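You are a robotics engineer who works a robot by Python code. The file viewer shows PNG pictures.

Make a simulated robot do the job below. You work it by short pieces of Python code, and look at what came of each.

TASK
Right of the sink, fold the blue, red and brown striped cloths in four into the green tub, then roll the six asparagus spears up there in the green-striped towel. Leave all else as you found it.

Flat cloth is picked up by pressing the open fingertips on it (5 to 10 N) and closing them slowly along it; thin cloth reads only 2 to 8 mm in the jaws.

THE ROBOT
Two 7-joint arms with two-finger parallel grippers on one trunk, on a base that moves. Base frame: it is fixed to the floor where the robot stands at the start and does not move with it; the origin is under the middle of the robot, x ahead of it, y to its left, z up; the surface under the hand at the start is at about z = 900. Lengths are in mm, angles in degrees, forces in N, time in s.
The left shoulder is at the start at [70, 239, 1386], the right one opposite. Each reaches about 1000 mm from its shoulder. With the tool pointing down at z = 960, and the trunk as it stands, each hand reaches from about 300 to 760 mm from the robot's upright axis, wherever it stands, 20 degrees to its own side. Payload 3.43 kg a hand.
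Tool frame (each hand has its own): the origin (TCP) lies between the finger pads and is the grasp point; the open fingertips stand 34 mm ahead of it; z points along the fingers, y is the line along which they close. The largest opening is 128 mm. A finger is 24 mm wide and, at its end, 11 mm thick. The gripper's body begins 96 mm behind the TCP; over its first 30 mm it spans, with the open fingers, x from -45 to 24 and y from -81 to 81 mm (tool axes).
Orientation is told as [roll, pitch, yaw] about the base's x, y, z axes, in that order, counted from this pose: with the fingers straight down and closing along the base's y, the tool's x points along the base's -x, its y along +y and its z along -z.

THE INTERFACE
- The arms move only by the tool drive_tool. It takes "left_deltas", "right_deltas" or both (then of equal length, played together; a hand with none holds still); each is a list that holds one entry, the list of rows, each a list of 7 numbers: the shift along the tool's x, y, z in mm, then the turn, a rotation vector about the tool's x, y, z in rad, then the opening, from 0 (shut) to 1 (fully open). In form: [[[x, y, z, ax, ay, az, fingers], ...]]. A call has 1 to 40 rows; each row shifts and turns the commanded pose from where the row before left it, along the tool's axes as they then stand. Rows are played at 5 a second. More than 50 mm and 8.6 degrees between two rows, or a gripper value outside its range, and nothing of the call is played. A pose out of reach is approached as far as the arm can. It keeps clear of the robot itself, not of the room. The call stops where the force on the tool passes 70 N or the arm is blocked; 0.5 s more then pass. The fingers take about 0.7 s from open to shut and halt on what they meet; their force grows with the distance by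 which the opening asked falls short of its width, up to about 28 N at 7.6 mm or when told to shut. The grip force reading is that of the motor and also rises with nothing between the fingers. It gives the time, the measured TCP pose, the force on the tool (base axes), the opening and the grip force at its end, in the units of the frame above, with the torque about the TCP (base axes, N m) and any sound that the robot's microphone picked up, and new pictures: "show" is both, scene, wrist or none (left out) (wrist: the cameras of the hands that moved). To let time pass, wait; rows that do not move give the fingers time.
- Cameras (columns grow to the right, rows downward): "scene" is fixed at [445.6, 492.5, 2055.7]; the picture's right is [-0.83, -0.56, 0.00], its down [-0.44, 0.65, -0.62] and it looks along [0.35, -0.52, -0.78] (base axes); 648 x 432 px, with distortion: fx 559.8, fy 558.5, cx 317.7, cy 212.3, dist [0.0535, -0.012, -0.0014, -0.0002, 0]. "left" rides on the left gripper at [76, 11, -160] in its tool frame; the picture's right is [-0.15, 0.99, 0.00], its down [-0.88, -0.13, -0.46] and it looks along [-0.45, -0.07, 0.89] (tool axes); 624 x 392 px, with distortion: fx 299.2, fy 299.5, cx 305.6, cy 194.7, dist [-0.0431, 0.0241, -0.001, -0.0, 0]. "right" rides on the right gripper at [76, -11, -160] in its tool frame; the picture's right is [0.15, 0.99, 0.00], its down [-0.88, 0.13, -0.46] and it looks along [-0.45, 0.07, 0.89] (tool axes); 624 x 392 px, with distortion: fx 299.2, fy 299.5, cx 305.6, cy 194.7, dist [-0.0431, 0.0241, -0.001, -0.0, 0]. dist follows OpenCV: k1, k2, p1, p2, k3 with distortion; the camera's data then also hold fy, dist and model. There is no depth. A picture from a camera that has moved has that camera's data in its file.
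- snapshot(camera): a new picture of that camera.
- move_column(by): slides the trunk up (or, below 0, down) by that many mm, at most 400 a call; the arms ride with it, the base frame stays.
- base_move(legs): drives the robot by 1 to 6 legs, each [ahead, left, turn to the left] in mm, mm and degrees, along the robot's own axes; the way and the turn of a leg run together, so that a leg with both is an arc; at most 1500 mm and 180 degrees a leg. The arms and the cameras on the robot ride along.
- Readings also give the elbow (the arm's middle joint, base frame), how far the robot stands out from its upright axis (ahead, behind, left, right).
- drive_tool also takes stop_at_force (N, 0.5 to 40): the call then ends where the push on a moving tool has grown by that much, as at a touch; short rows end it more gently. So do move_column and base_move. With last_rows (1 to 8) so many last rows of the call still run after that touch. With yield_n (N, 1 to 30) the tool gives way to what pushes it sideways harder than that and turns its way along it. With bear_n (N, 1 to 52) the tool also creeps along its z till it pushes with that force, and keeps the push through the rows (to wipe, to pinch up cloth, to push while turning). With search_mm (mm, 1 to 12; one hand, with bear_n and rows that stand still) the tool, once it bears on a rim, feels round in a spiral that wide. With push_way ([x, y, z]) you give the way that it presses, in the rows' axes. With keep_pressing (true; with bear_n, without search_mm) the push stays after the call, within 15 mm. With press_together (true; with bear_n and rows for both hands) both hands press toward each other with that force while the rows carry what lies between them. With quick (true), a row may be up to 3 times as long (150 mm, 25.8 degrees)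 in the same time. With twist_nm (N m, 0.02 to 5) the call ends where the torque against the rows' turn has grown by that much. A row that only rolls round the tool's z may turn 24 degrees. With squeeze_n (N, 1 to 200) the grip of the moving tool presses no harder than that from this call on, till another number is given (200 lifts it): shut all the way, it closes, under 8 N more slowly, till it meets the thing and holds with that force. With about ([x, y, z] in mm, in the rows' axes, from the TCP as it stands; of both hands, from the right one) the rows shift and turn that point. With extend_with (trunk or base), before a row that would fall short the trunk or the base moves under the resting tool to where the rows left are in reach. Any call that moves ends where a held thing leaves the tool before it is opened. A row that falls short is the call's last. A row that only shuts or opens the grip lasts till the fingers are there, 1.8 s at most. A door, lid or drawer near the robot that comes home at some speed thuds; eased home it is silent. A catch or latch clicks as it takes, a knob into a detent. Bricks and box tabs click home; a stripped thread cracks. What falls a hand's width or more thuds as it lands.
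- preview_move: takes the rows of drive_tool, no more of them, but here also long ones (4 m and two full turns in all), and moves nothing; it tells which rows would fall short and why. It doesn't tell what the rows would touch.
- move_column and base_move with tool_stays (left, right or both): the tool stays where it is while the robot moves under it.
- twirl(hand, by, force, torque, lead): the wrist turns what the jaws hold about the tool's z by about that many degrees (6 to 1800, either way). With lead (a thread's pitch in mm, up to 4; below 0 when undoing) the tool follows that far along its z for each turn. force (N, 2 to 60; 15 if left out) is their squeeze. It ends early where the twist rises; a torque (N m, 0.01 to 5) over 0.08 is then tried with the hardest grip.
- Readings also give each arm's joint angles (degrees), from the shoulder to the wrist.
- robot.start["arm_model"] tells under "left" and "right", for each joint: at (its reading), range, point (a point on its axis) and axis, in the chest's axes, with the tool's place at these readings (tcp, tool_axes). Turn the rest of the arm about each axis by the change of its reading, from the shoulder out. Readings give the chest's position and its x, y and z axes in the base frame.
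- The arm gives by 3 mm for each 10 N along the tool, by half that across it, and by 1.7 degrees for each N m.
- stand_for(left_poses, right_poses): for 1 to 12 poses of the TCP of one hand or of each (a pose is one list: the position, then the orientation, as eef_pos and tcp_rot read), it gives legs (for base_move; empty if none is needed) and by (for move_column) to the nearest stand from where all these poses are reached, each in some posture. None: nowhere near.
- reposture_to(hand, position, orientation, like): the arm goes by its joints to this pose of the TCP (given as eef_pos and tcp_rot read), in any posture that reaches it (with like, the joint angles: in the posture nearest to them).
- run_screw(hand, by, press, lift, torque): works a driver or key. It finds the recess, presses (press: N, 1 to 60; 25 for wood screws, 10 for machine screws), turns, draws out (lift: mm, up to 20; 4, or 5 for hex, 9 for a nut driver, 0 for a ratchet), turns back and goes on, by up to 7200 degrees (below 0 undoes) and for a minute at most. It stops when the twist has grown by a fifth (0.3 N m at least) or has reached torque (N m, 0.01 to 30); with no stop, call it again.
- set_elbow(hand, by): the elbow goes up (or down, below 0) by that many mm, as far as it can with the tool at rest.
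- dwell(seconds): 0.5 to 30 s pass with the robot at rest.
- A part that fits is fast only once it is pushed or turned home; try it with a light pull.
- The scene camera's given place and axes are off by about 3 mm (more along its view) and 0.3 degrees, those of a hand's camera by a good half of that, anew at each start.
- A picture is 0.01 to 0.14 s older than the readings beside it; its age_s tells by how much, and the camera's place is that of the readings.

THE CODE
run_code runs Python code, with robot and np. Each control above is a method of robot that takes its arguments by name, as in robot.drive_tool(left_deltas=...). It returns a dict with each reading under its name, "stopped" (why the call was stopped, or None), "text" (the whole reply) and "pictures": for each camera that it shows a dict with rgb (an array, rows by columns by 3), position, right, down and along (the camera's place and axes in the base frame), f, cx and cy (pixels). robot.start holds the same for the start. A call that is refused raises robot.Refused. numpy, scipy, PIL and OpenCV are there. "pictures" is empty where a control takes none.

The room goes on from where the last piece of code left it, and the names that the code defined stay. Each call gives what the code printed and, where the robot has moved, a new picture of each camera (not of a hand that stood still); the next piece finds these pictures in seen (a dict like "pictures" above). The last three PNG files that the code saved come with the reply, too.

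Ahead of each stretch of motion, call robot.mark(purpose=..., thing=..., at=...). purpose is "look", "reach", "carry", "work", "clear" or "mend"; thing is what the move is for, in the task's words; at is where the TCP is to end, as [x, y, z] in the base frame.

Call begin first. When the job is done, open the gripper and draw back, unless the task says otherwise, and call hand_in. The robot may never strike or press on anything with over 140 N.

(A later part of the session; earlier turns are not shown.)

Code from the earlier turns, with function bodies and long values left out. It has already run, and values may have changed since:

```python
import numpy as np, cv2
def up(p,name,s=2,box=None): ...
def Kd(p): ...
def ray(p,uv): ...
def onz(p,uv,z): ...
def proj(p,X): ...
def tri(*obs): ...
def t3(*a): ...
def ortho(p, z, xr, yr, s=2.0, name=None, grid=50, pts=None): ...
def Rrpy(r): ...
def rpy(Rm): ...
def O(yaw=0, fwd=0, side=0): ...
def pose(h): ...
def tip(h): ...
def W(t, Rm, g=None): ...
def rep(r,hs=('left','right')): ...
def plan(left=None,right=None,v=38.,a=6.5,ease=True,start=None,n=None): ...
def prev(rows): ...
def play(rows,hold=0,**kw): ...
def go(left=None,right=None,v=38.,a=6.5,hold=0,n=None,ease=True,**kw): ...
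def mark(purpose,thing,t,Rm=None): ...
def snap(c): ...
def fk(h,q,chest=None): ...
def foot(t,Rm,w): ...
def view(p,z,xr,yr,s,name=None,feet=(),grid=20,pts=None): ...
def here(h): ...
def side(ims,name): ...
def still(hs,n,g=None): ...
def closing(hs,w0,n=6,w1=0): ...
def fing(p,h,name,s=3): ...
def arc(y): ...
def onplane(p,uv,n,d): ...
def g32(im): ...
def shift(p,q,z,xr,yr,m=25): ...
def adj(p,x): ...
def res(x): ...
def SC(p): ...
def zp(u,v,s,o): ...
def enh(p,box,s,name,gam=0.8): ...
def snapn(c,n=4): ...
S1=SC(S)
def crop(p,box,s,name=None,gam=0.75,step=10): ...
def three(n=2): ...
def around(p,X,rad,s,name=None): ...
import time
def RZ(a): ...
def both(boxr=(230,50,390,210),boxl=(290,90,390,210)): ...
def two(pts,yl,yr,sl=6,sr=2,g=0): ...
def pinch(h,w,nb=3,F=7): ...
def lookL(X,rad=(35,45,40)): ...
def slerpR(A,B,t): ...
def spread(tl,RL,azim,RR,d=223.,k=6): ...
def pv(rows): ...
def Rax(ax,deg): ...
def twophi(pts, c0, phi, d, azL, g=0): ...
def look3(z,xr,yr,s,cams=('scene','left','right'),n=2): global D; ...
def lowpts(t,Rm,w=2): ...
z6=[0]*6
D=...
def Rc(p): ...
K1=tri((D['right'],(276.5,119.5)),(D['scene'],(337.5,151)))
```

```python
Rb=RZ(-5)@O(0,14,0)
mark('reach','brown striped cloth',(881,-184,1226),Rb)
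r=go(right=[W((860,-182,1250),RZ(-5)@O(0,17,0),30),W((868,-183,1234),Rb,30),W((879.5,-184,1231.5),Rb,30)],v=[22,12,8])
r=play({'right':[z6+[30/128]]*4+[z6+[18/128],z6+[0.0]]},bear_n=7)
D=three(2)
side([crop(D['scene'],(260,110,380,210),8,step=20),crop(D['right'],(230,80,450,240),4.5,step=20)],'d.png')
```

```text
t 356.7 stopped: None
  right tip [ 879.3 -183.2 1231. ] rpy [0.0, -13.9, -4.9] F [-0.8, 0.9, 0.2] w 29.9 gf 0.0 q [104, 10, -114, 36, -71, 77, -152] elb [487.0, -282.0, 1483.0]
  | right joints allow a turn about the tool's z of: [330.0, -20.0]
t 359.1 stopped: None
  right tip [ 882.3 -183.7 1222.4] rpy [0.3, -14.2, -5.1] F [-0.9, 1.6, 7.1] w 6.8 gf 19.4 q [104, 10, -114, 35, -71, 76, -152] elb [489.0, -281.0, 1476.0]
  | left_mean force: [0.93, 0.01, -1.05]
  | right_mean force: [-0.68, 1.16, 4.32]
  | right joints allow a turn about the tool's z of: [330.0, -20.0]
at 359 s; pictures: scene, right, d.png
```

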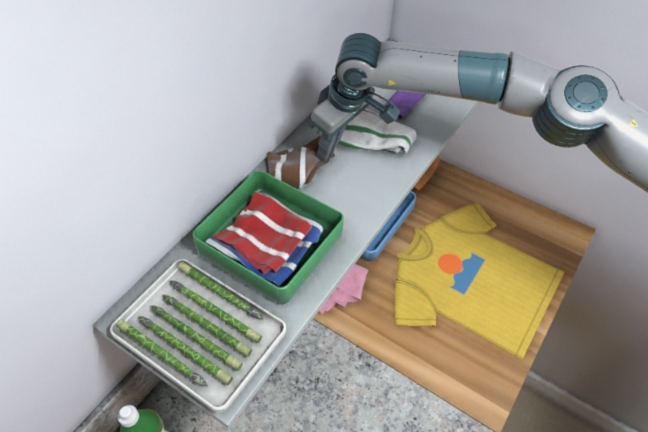

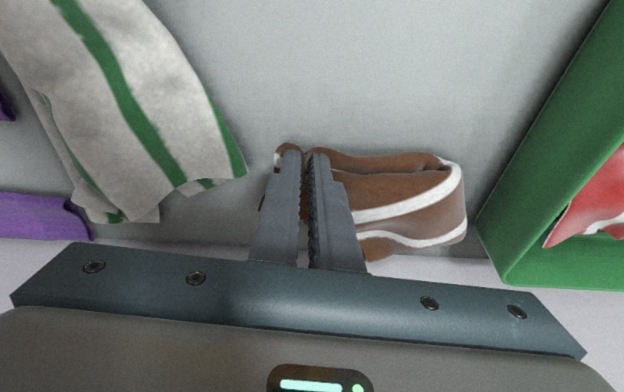

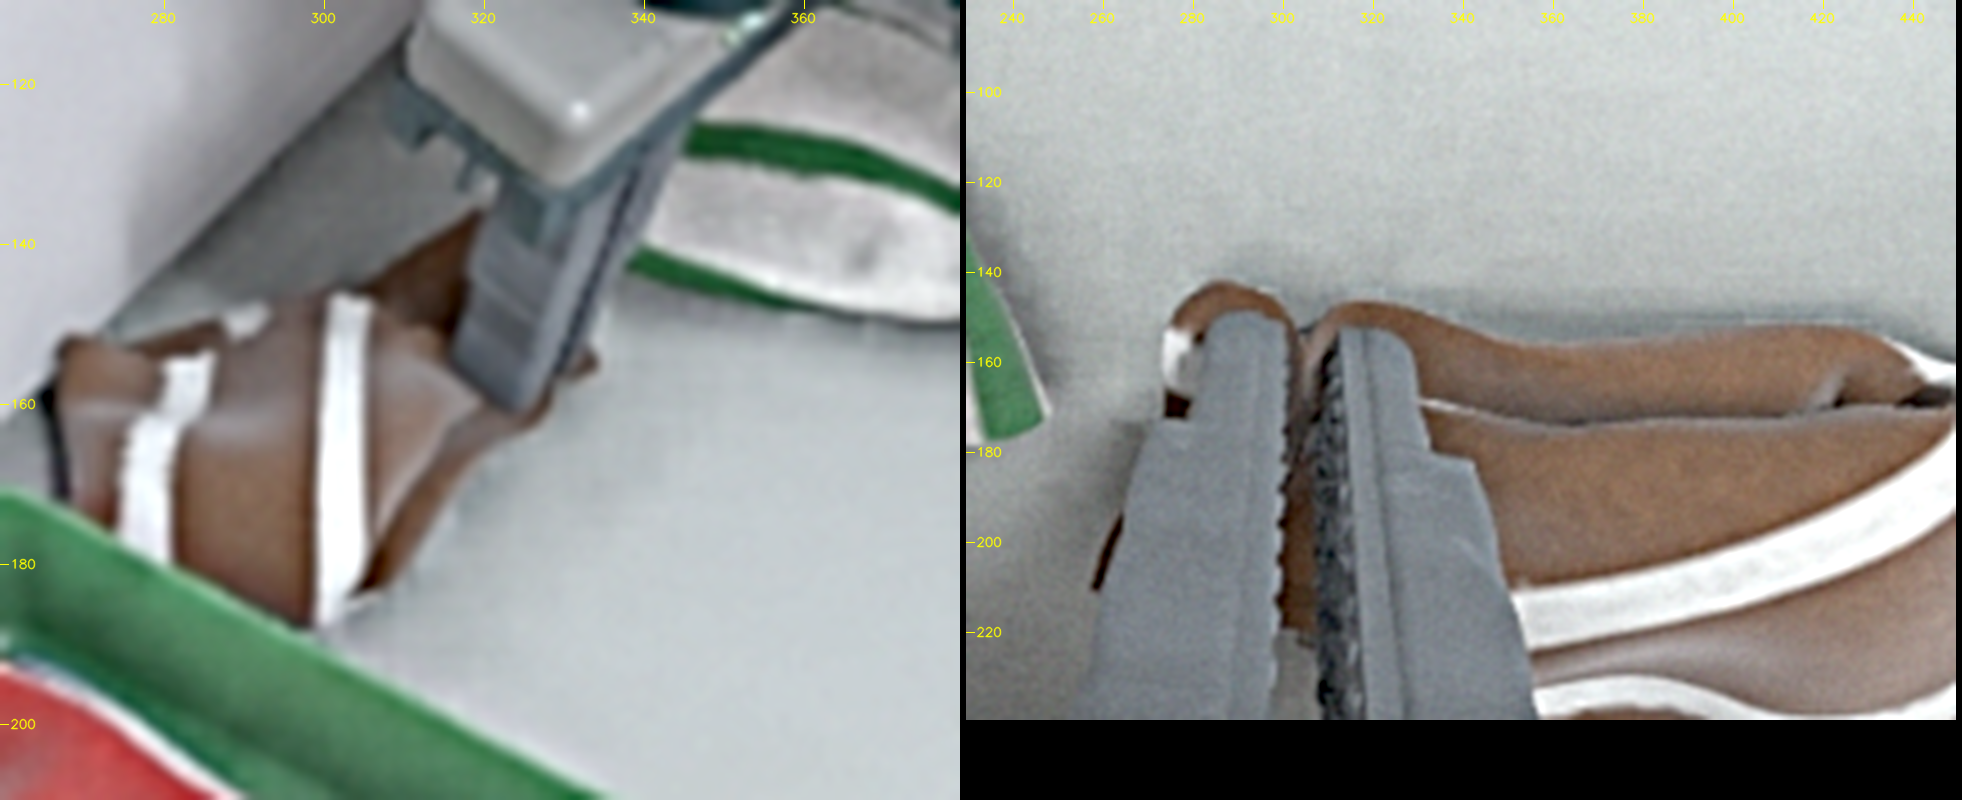

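```python
Rw=[W((877,-183,1245),Rb,0),W((835,-172,1345),RZ(-10)@O(0,18,0),0),W((725,-130,1412),O(-35,18,0),0),W((590,-30,1405),O(-70,8,8),0),W((525,60,1385),O(-90,0,15),0)]
Lw=[W((450,350,1091),O(-90,8,-20),24),W((455,352,1100),O(-90,7,-28),24),W((475,352,1120),O(-90,5,-42),24),W((500,335,1140),O(-90,2,-58),24),W((515,300,1150),O(-90,0,-70),24)]
rows=plan(Lw,Rw,v=[12,30,38,38,34]);t=pv(rows);print(t)
if 'every row' in t:
    mark('carry','brown striped cloth',Rw[-1][0],Rw[-1][1])
    r=play(rows,hold=3)
    D=three(2)
    side([crop(D['scene'],(290,240,480,432),4.5,step=20),crop(D['left'],(130,0,500,280),3,step=20)],'e.png')
```

```text
n=21 every row is in reach
t 365.0 stopped: None
  left tip [ 516.2  299.2 1150.7] rpy [-0.9, -70.1, -89.0] F [3.3, -0.3, -3.6] w 24.7 gf 0.1 q [77, 75, -96, 97, 160, -63, -100] elb [205.0, 646.0, 1353.0]
  right tip [ 526.    58.5 1382.1] rpy [-0.2, 15.0, -90.0] F [0.1, -1.1, -0.2] w 2.6 gf 9.3 q [136, 14, -113, 96, -40, 66, -24] elb [374.0, -317.0, 1681.0]
  | left_mean force: [3.18, -0.7, -3.41]
  | right_mean force: [0.28, -0.82, -0.4]
  | left joints allow a turn about the tool's z of: [80.0, -270.0]
  | right joints allow a turn about the tool's z of: [230.0, -170.0]
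at 367 s; pictures: scene, right, left, e.png
```

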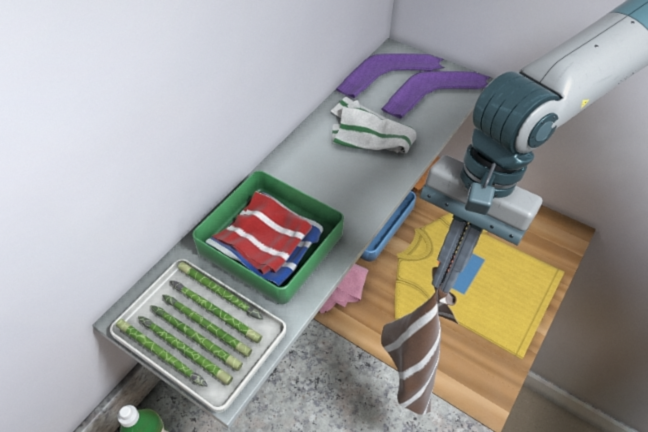

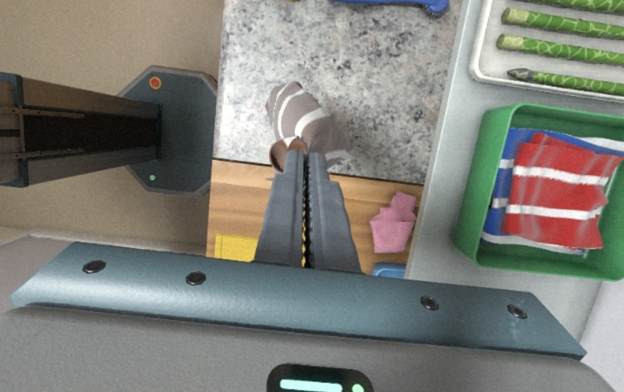

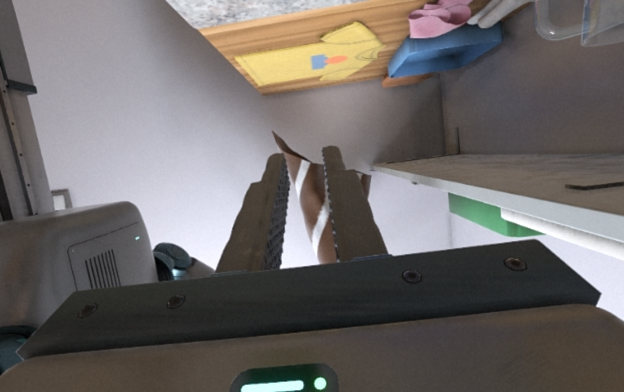

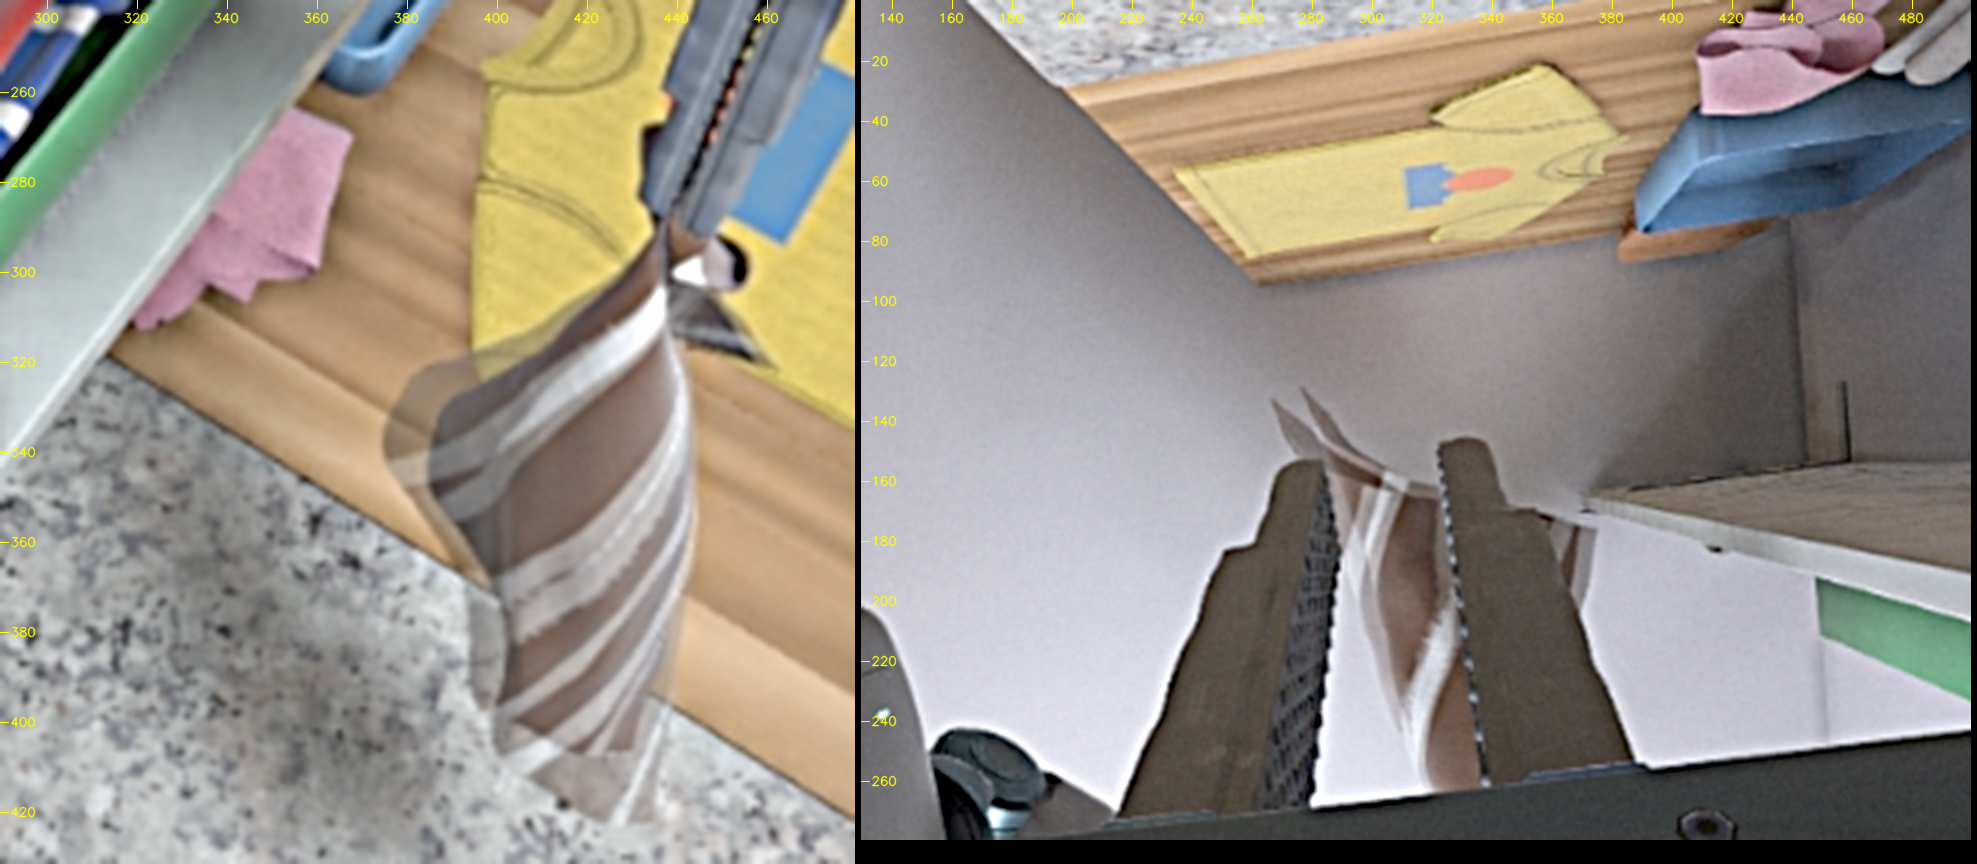

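```python
time.sleep(2.5)
D=three(1)
side([crop(D['scene'],(360,250,480,432),5.5,step=20),crop(D['left'],(240,100,400,280),5.5,step=20)],'f.png')
side([crop(D['right'],(240,60,380,200),7,step=20)],'g.png')
```

```text
at 370 s; pictures: f.png, g.png
```

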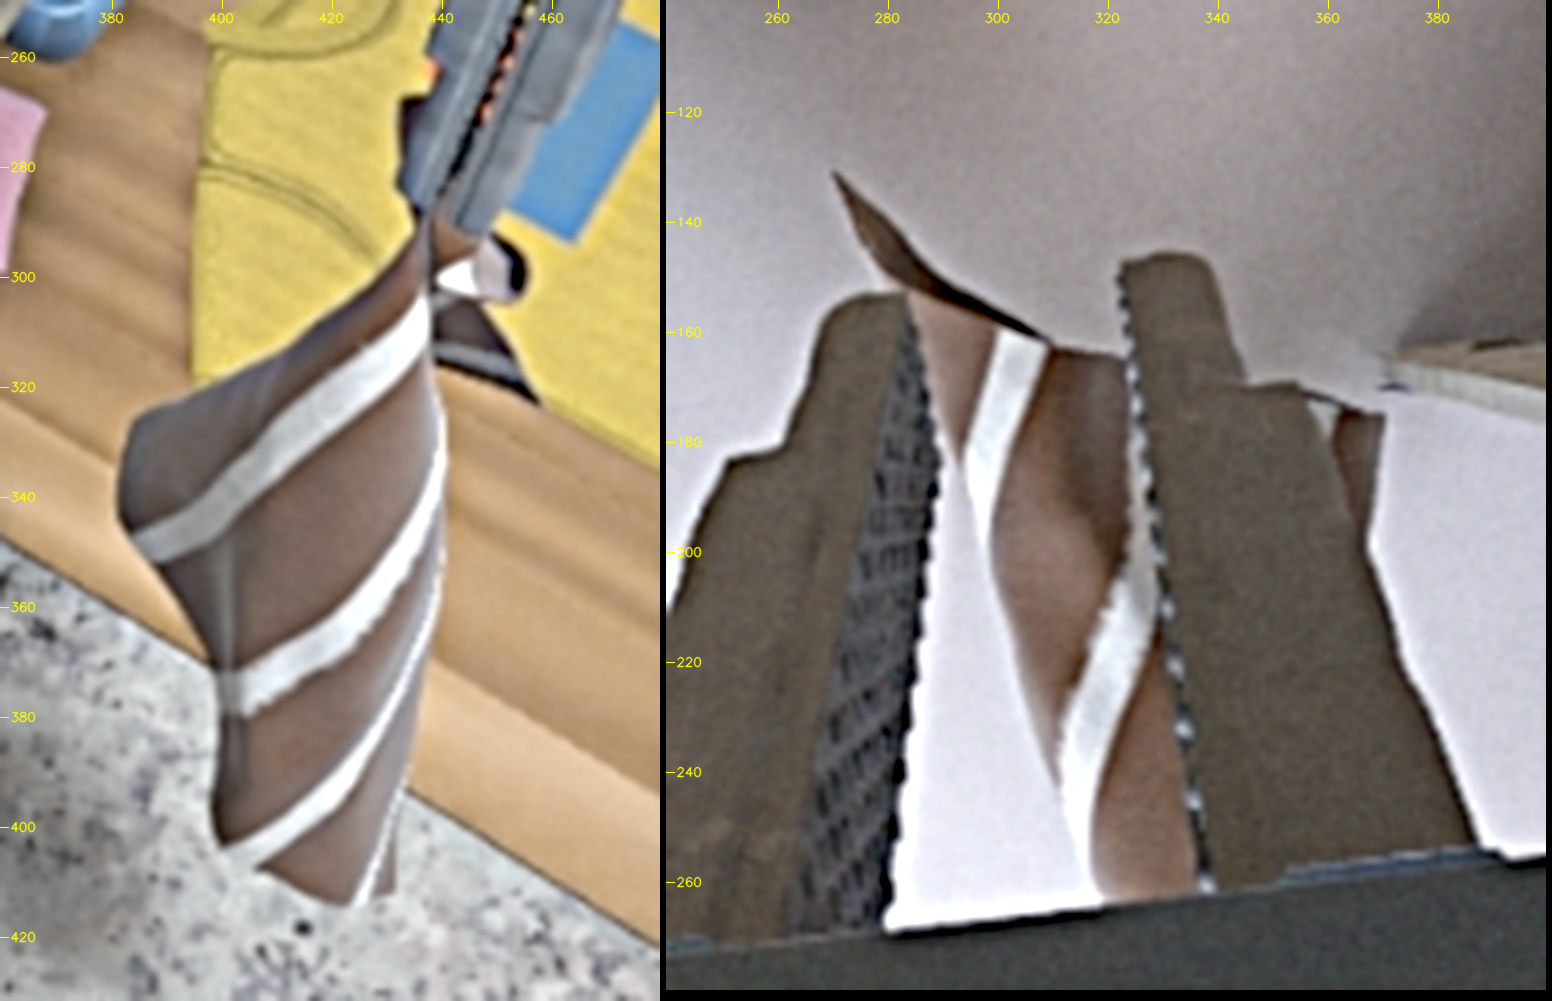

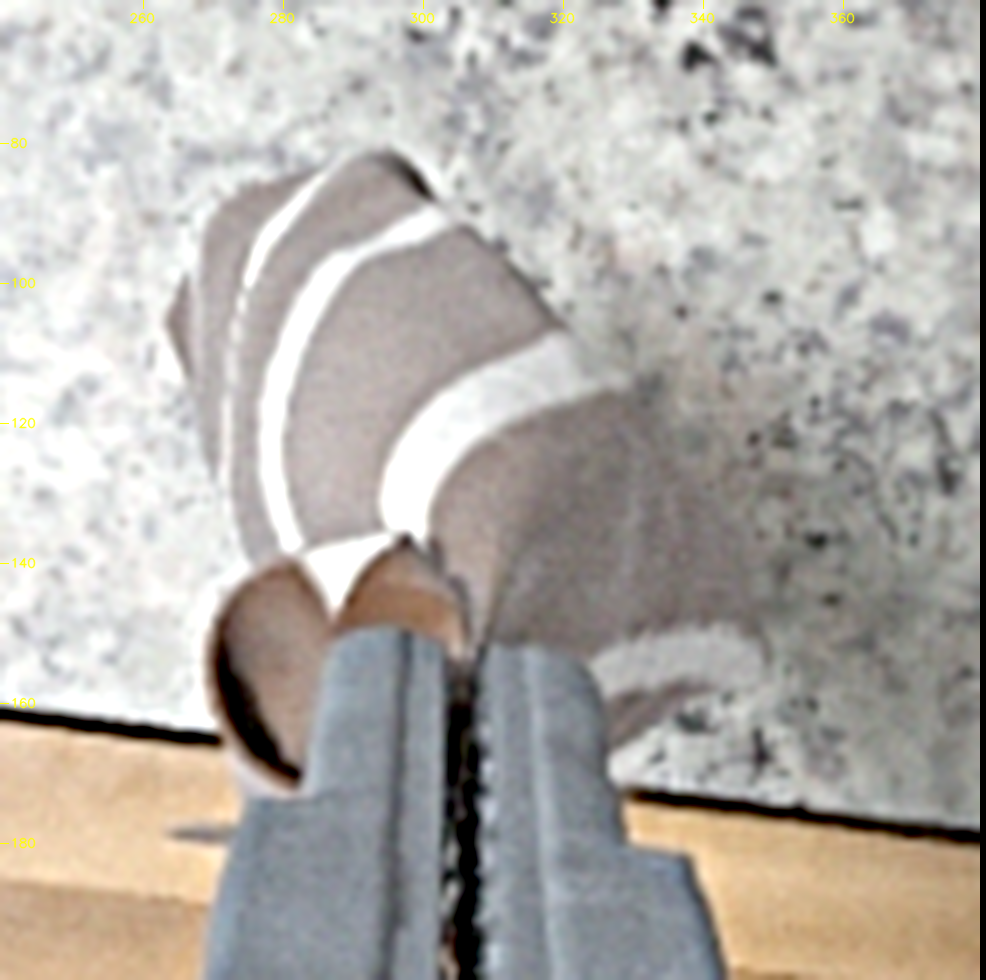

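```python
print('A',tri((D['left'],(270.5,130.5)),(D['right'],(263.5,106))),tri((D['left'],(270.5,130.5)),(D['scene'],(431,412))))
print('C',tri((D['scene'],(458,323.5)),(D['right'],(264,178.5))))
print('stripe end',tri((D['left'],(305,161)),(D['scene'],(425,414))),tri((D['left'],(305,161)),(D['right'],(288,82))))
o,v=ray(D['left'],(370,175))
for d_ in(330,360,390,420,450,480):
    X=o+v*d_;print(d_,X.round(),proj(D['scene'],X).round(),proj(D['right'],X).round())
print('bulge',tri((D['scene'],(382,335)),(D['right'],(349,148))))
```

```text
A (array([ 463.8,  109.1, 1103.7]), [2.1, 2.1]) (array([ 464.1,  111.6, 1103.5]), [2.2, 2.2])
C (array([ 487.3,   21.4, 1248.7]), [0.1, 0.1])
stripe end (array([ 487.2,  136.5, 1147.7]), [20.0, 20.0]) (array([ 502.1,  143.4, 1148.9]), [5.4, 5.4])
330 [ 577.  182. 1172.] [[353. 392.]] [[352.  58.]]
360 [ 582.  153. 1175.] [[360. 375.]] [[352.  82.]]
390 [ 586.  123. 1177.] [[367. 359.]] [[352. 105.]]
420 [ 591.   94. 1180.] [[374. 343.]] [[352. 128.]]
450 [ 595.   64. 1182.] [[381. 327.]] [[352. 151.]]
480 [ 600.   35. 1185.] [[387. 313.]] [[352. 173.]]
bulge (array([ 591.9,   66.4, 1164.5]), [2.1, 2.1])
at 370 s; pictures: none, as the robot has not moved
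```

```python
Rb2=RZ(-90)@O(-90,0,15)
Rw=[W((535,105,1315),Rb2,0)]
Lw=[W((505,260,1180),O(-90,0,-72),24)]
rows=plan(Lw,Rw,a=6);t=pv(rows);print(t)
if 'every row' in t:
    mark('work','brown striped cloth',Rw[-1][0],Rw[-1][1])
    r=play(rows,hold=2)
    time.sleep(2.0)
    D=three(1)
    Cg=tip('right')+RZ(-90)@np.array([487.3-526,21.4-58.5,1248.7-1382.1]);print(Cg)
    side([around(D[c],Cg,70,4.5) for c in('scene','left','right')],'h.png')
```

```text
n=17 every row is in reach
t 373.5 stopped: None
  left tip [ 504.8  260.  1179.8] rpy [-0.1, -71.8, -89.9] F [3.4, -0.5, -3.2] w 24.7 gf 0.0 q [78, 76, -95, 104, 160, -57, -96] elb [204.0, 647.0, 1358.0]
  right tip [ 534.1  105.2 1315.5] rpy [0.2, 14.8, -179.9] F [0.1, 0.7, -0.1] w 2.6 gf 8.5 q [147, -7, -127, 99, -44, 53, 74] elb [318.0, -164.0, 1731.0]
  | left_mean force: [3.28, -0.69, -3.35]
  | right_mean force: [-0.34, 0.48, -0.28]
  | left joints allow a turn about the tool's z of: [80.0, -270.0]
  | right joints allow a turn about the tool's z of: [80.0, -260.0]
[ 496.98529677  143.89647639 1182.12820505]
at 374 s; pictures: scene, right, left, h.png
```

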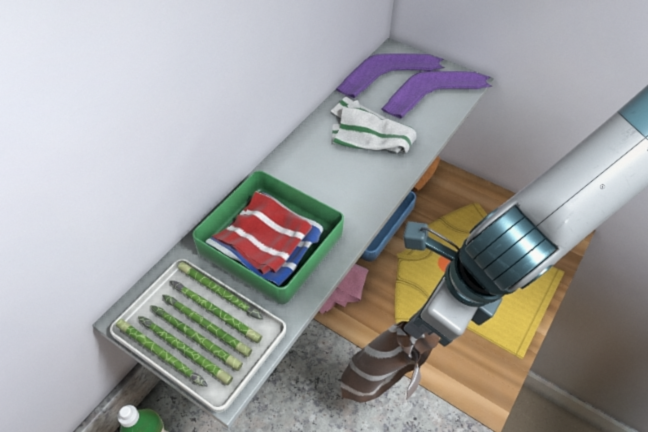

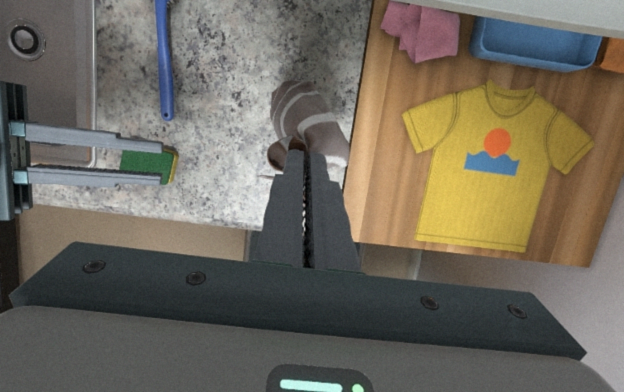

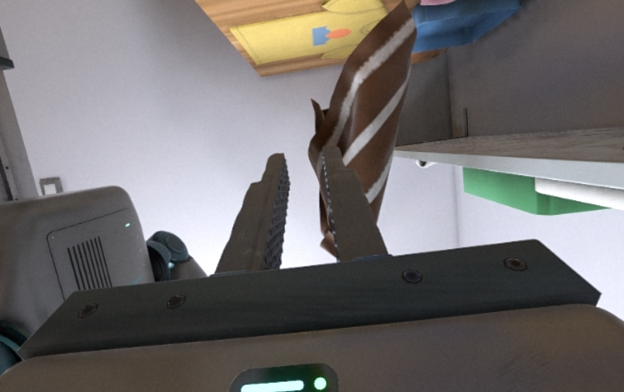

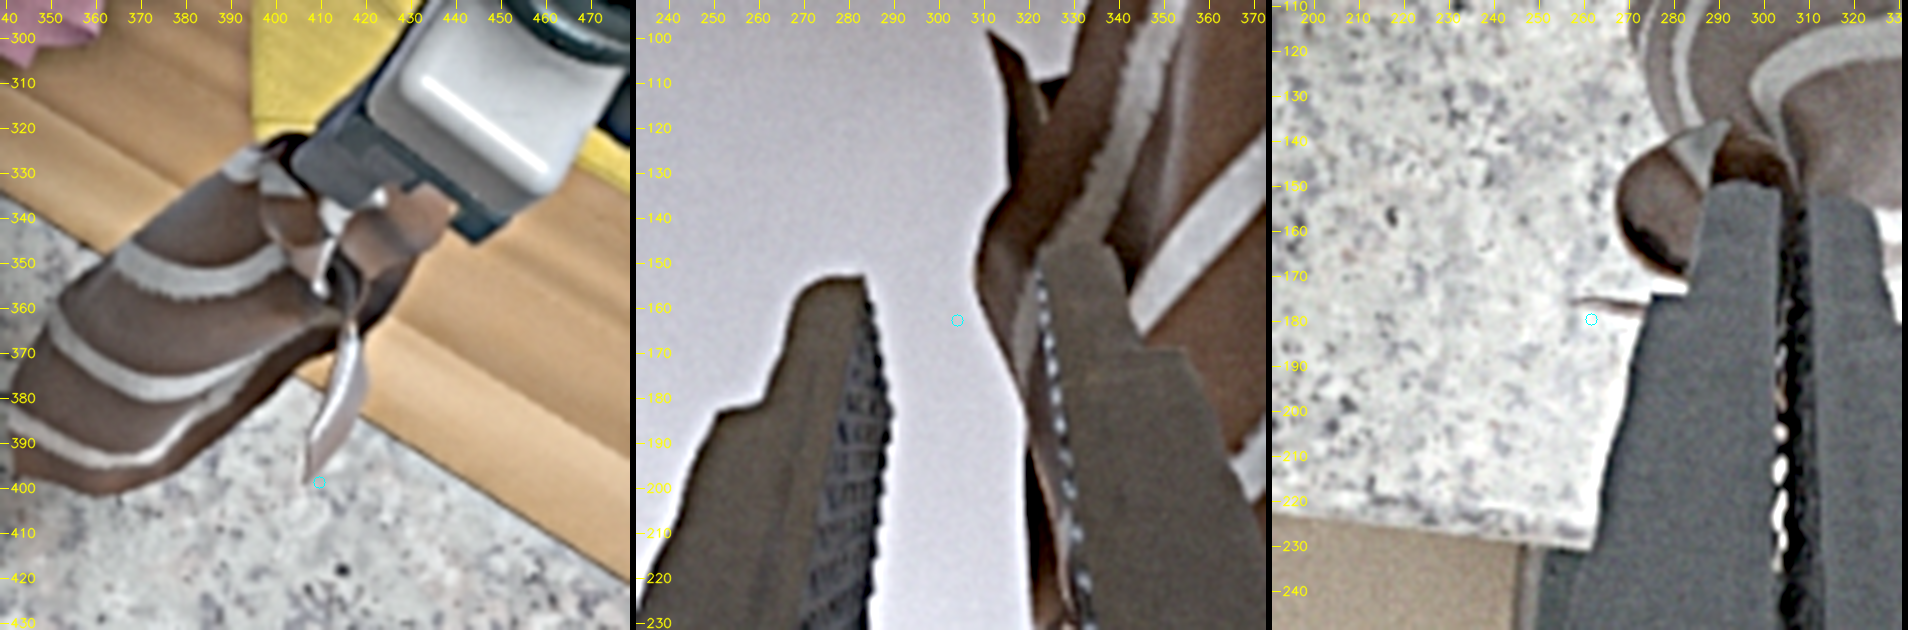

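```python
D=three(3)
side([around(D[c],Cg,45,7) for c in('scene','left','right')],'a.png')
print(tri((D['scene'],(407,398.5)),(D['right'],(257,175.3))),tri((D['scene'],(407,398.5)),(D['right'],(257,175.3)),(D['left'],(309,150))))
```

```text
(array([ 500.9,  148.5, 1187.3]), [1.1, 1.1]) (array([ 501.5,  146.4, 1171.8]), [4.2, 4.6, 3.5])
at 374 s; pictures: a.png
```

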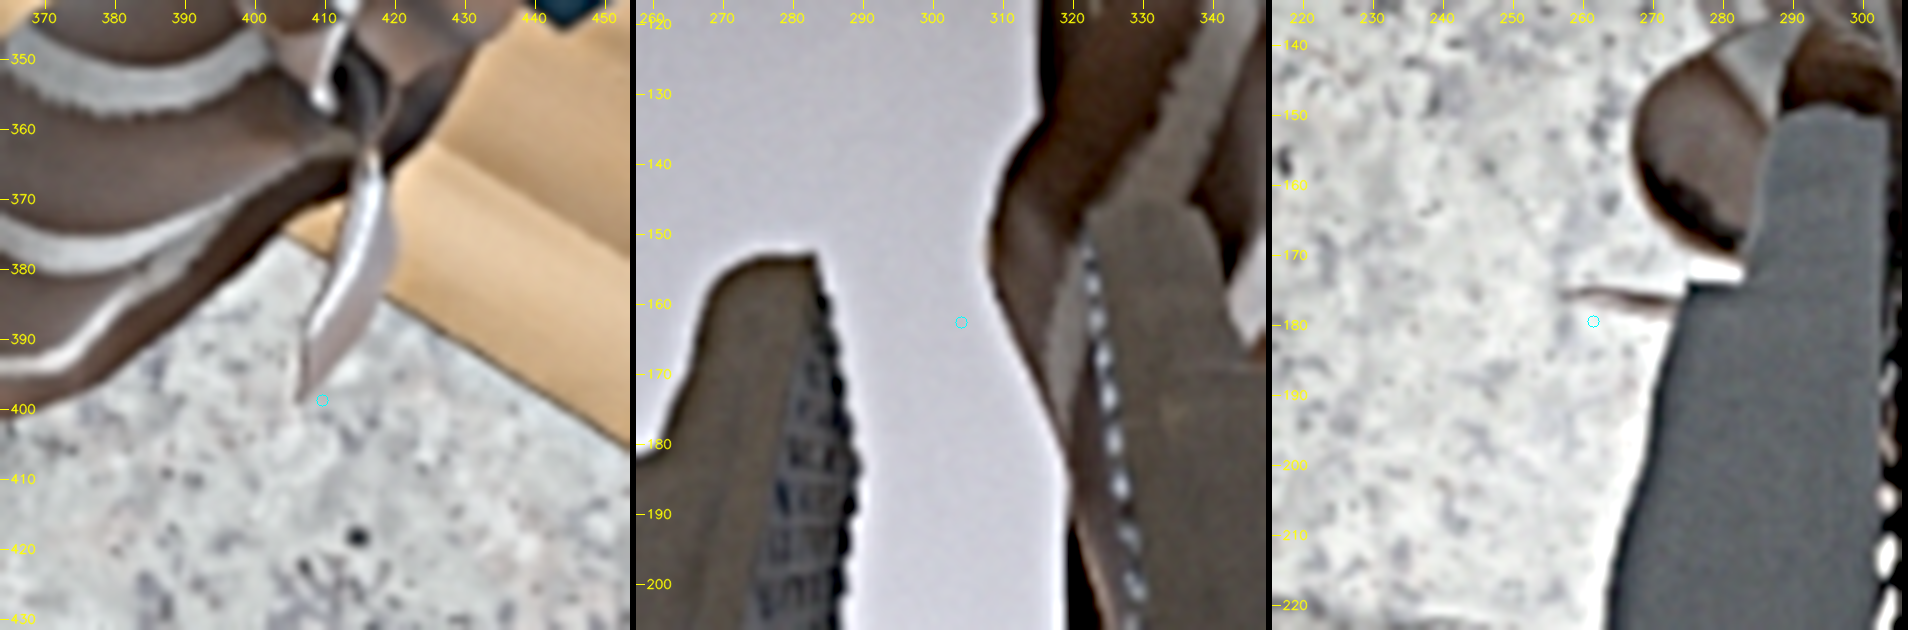

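```python
print('C',tri((D['scene'],(406.5,399)),(D['right'],(257,175.3)),(D['left'],(310,161))))
print('stripe end',tri((D['scene'],(407.8,388)),(D['left'],(317,177))))
print('side edge',tri((D['scene'],(415,367)),(D['left'],(324,205))),tri((D['scene'],(413,373)),(D['left'],(321,193))))
for uv in((308,150),(310,141),(315,134)):
    print('hem',uv,[tri((D['scene'],s_),(D['left'],uv)) for s_ in((413,392),(418,384),(420.5,375),(419,368))])
```

```text
C (array([ 501.8,  148.3, 1181.7]), [1.7, 1.5, 2.1])
stripe end (array([ 507.3,  137.8, 1199.9]), [1.3, 1.3])
side edge (array([ 510.9,  117.9, 1236.1]), [1.1, 1.1]) (array([ 509.7,  121.2, 1220.8]), [0.7, 0.7])
hem (308, 150) [(array([ 500.4,  126.1, 1169.3]), [2.0, 2.0]), (array([ 499.9,  110. , 1169.4]), [1.9, 1.9]), (array([ 501.4,   94.6, 1169.7]), [0.3, 0.3]), (array([ 505. ,   86. , 1170.1]), [4.2, 4.2])]
hem (310, 141) [(array([ 502.5,  122. , 1159.5]), [3.4, 3.4]), (array([ 502. ,  105.5, 1159.1]), [3.4, 3.4]), (array([ 503.7,   89.7, 1159. ]), [1.3, 1.3]), (array([ 507.4,   80.8, 1159.1]), [2.7, 2.7])]
hem (315, 134) [(array([ 506. ,  118.9, 1152.2]), [6.5, 6.5]), (array([ 505.8,  102.1, 1151.5]), [6.6, 6.6]), (array([ 507.6,   86. , 1150.9]), [4.6, 4.6]), (array([ 511.4,   76.7, 1150.8]), [0.7, 0.7])]
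at 374 s; pictures: none, as the robot has not moved
```

```python
RLg=O(-90,0,-72)
mark('reach','brown striped cloth',(503.5,125,1184),RLg)
r=go([W((503,170,1196),RLg,22),W((503.5,125,1183),RLg,22)],v=[30,14])
D=three(1)
side([around(D[c],(503,135,1184),45,7) for c in('scene','left','right')],'b.png')
```

```text
t 376.3 stopped: None
  left tip [ 503.   124.7 1183.7] rpy [0.2, -72.2, -90.3] F [3.1, -0.4, -3.4] w 21.6 gf 0.1 q [69, 66, -83, 116, 147, -40, -80] elb [264.0, 617.0, 1318.0]
  | left joints allow a turn about the tool's z of: [120.0, -260.0]
at 376 s; pictures: scene, left, b.png
```

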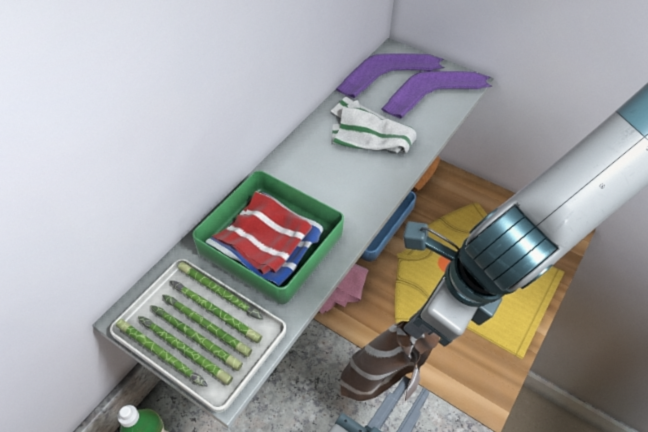

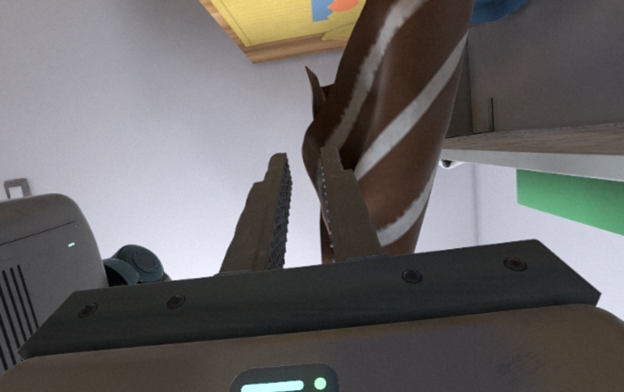

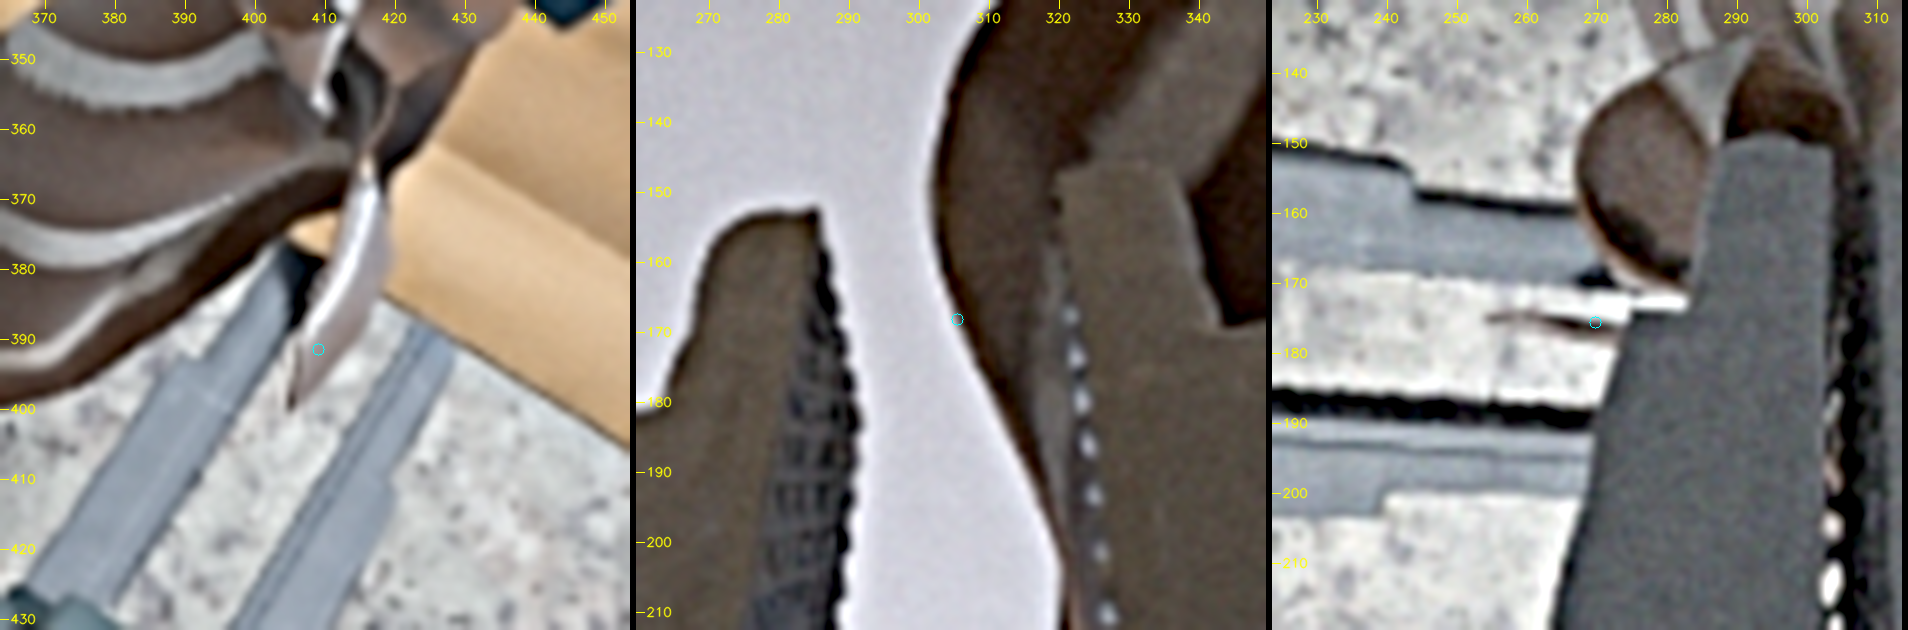

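```python
r=play({'left':[z6+[0.0]]})
if 1.0<r['left_grip_width']<4 and r['left_grasp_force']>6:
    Lw=[W((503,175,1192),O(-90,0,-62),0),W((500,225,1200),O(-90,3,-42),0),W((495,252,1200),O(-90,8,-14),0)]
    Rw=[W((526,98,1295),RZ(-62)@O(-90,0,15),0),W((510,86,1250),RZ(-30)@O(-90,0,15),0),W((495,80,1205),O(-90,0,12),0)]
    rows=plan(Lw,Rw,a=6.5);t=pv(rows);print(t)
    if 'every row' in t:
        mark('work','brown striped cloth',Lw[-1][0],Lw[-1][1])
        r=play(rows,hold=2)
        D=three(1)
        side([crop(D['scene'],(330,290,470,432),6,step=20),crop(D['right'],(200,0,420,220),4,step=20)],'c.png')
```

```text
t 376.8 stopped: None
  left tip [ 503.6  125.4 1183.6] rpy [0.0, -72.2, -90.2] F [3.1, -0.3, -3.2] w 1.8 gf 27.8 q [69, 66, -83, 116, 148, -40, -80] elb [263.0, 617.0, 1318.0]
  | left_mean force: [3.17, -0.47, -3.35]
  | right_mean force: [-0.22, 0.45, -0.08]
  | left joints allow a turn about the tool's z of: [120.0, -260.0]
n=16 every row is in reach
t 381.1 stopped: None
  left tip [ 494.5  251.5 1199.7] rpy [7.8, -13.8, -90.0] F [0.8, -0.3, -1.2] w 1.8 gf 28.1 q [102, 63, -92, 129, 98, -78, -23] elb [287.0, 607.0, 1434.0]
  right tip [ 495.6   80.4 1204.9] rpy [0.2, 12.3, -90.2] F [0.7, -0.6, 0.2] w 2.6 gf 8.8 q [121, 11, -114, 110, -64, 53, -3] elb [442.0, -289.0, 1597.0]
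  | left_mean force: [0.92, -0.44, -1.21]
  | right_mean force: [0.47, -0.59, -0.16]
  | left joints allow a turn about the tool's z of: [150.0, -190.0]
  | right joints allow a turn about the tool's z of: [220.0, -170.0]
at 381 s; pictures: scene, right, left, c.png
```

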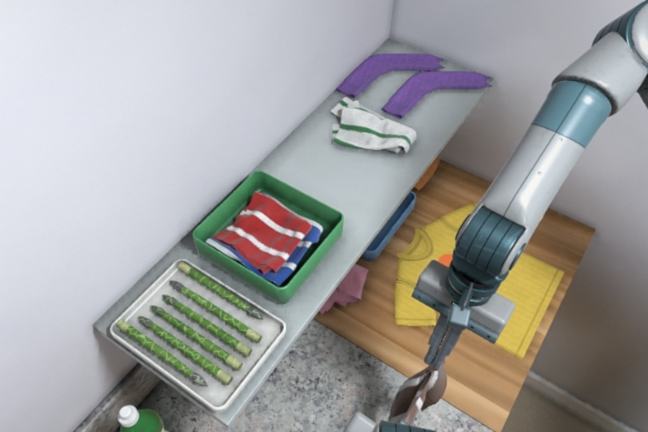

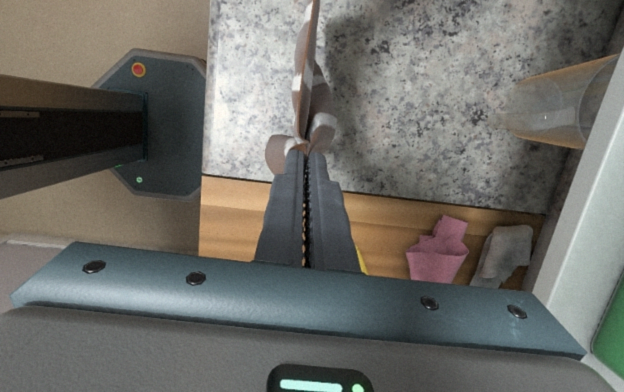

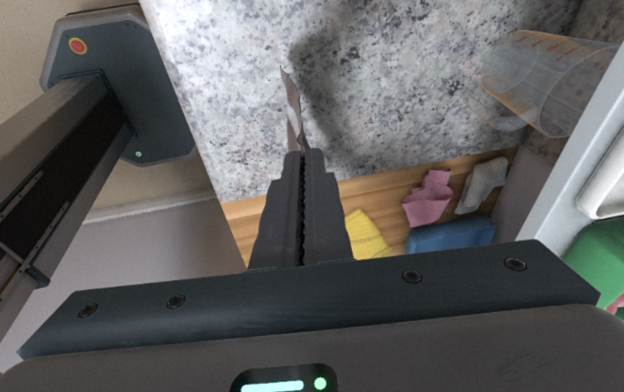

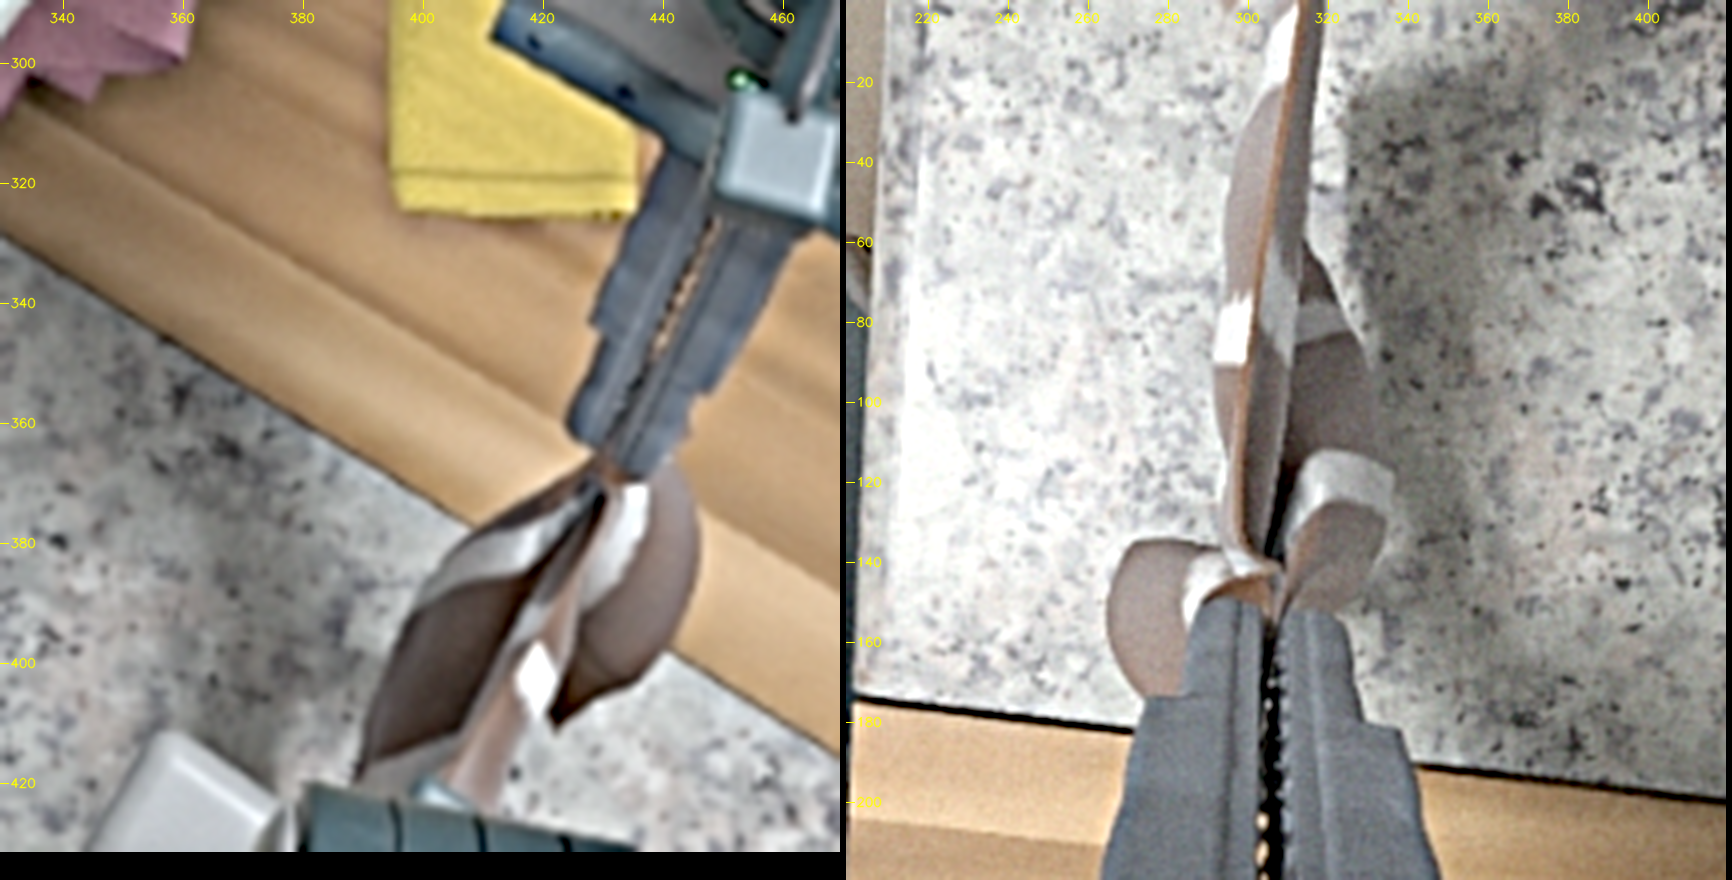

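```python
r=go([W((495,276,1200),O(-90,8,-4),0)],[W((495,60,1203),O(-90,0,4),0)],v=3.5,ease=False,stop_at_force=3)
print(np.linalg.norm(tip('left')-tip('right')))
D=three(1)
side([crop(D['scene'],(330,290,470,432),6,step=20),crop(D['right'],(200,0,420,220),4,step=20)],'d.png')
```

```text
t 382.7 stopped: stopped in row 4 (right hand): the force on the tool changed by as much as was asked; the commanded pose now lies on the row's line, as far along as the tool got
  left tip [ 494.7  257.4 1199.4] rpy [8.1, -11.2, -90.2] F [1.0, -0.8, -0.7] w 1.8 gf 28.0 q [103, 62, -92, 130, 97, -80, -22] elb [292.0, 604.0, 1438.0]
  right tip [ 495.1   76.2 1203.9] rpy [0.0, 9.5, -90.2] F [0.2, -0.2, -0.2] w 2.6 gf 9.0 q [122, 9, -114, 109, -63, 56, -3] elb [441.0, -280.0, 1600.0]
  | left joints allow a turn about the tool's z of: [150.0, -190.0]
  | right joints allow a turn about the tool's z of: [220.0, -170.0]
  | stopped in row 4 (right hand): the force on the tool changed by as much as was asked; the commanded pose now lies on the row's line, as far along as the tool got
181.28972368468965
at 383 s; pictures: scene, left, d.png
```

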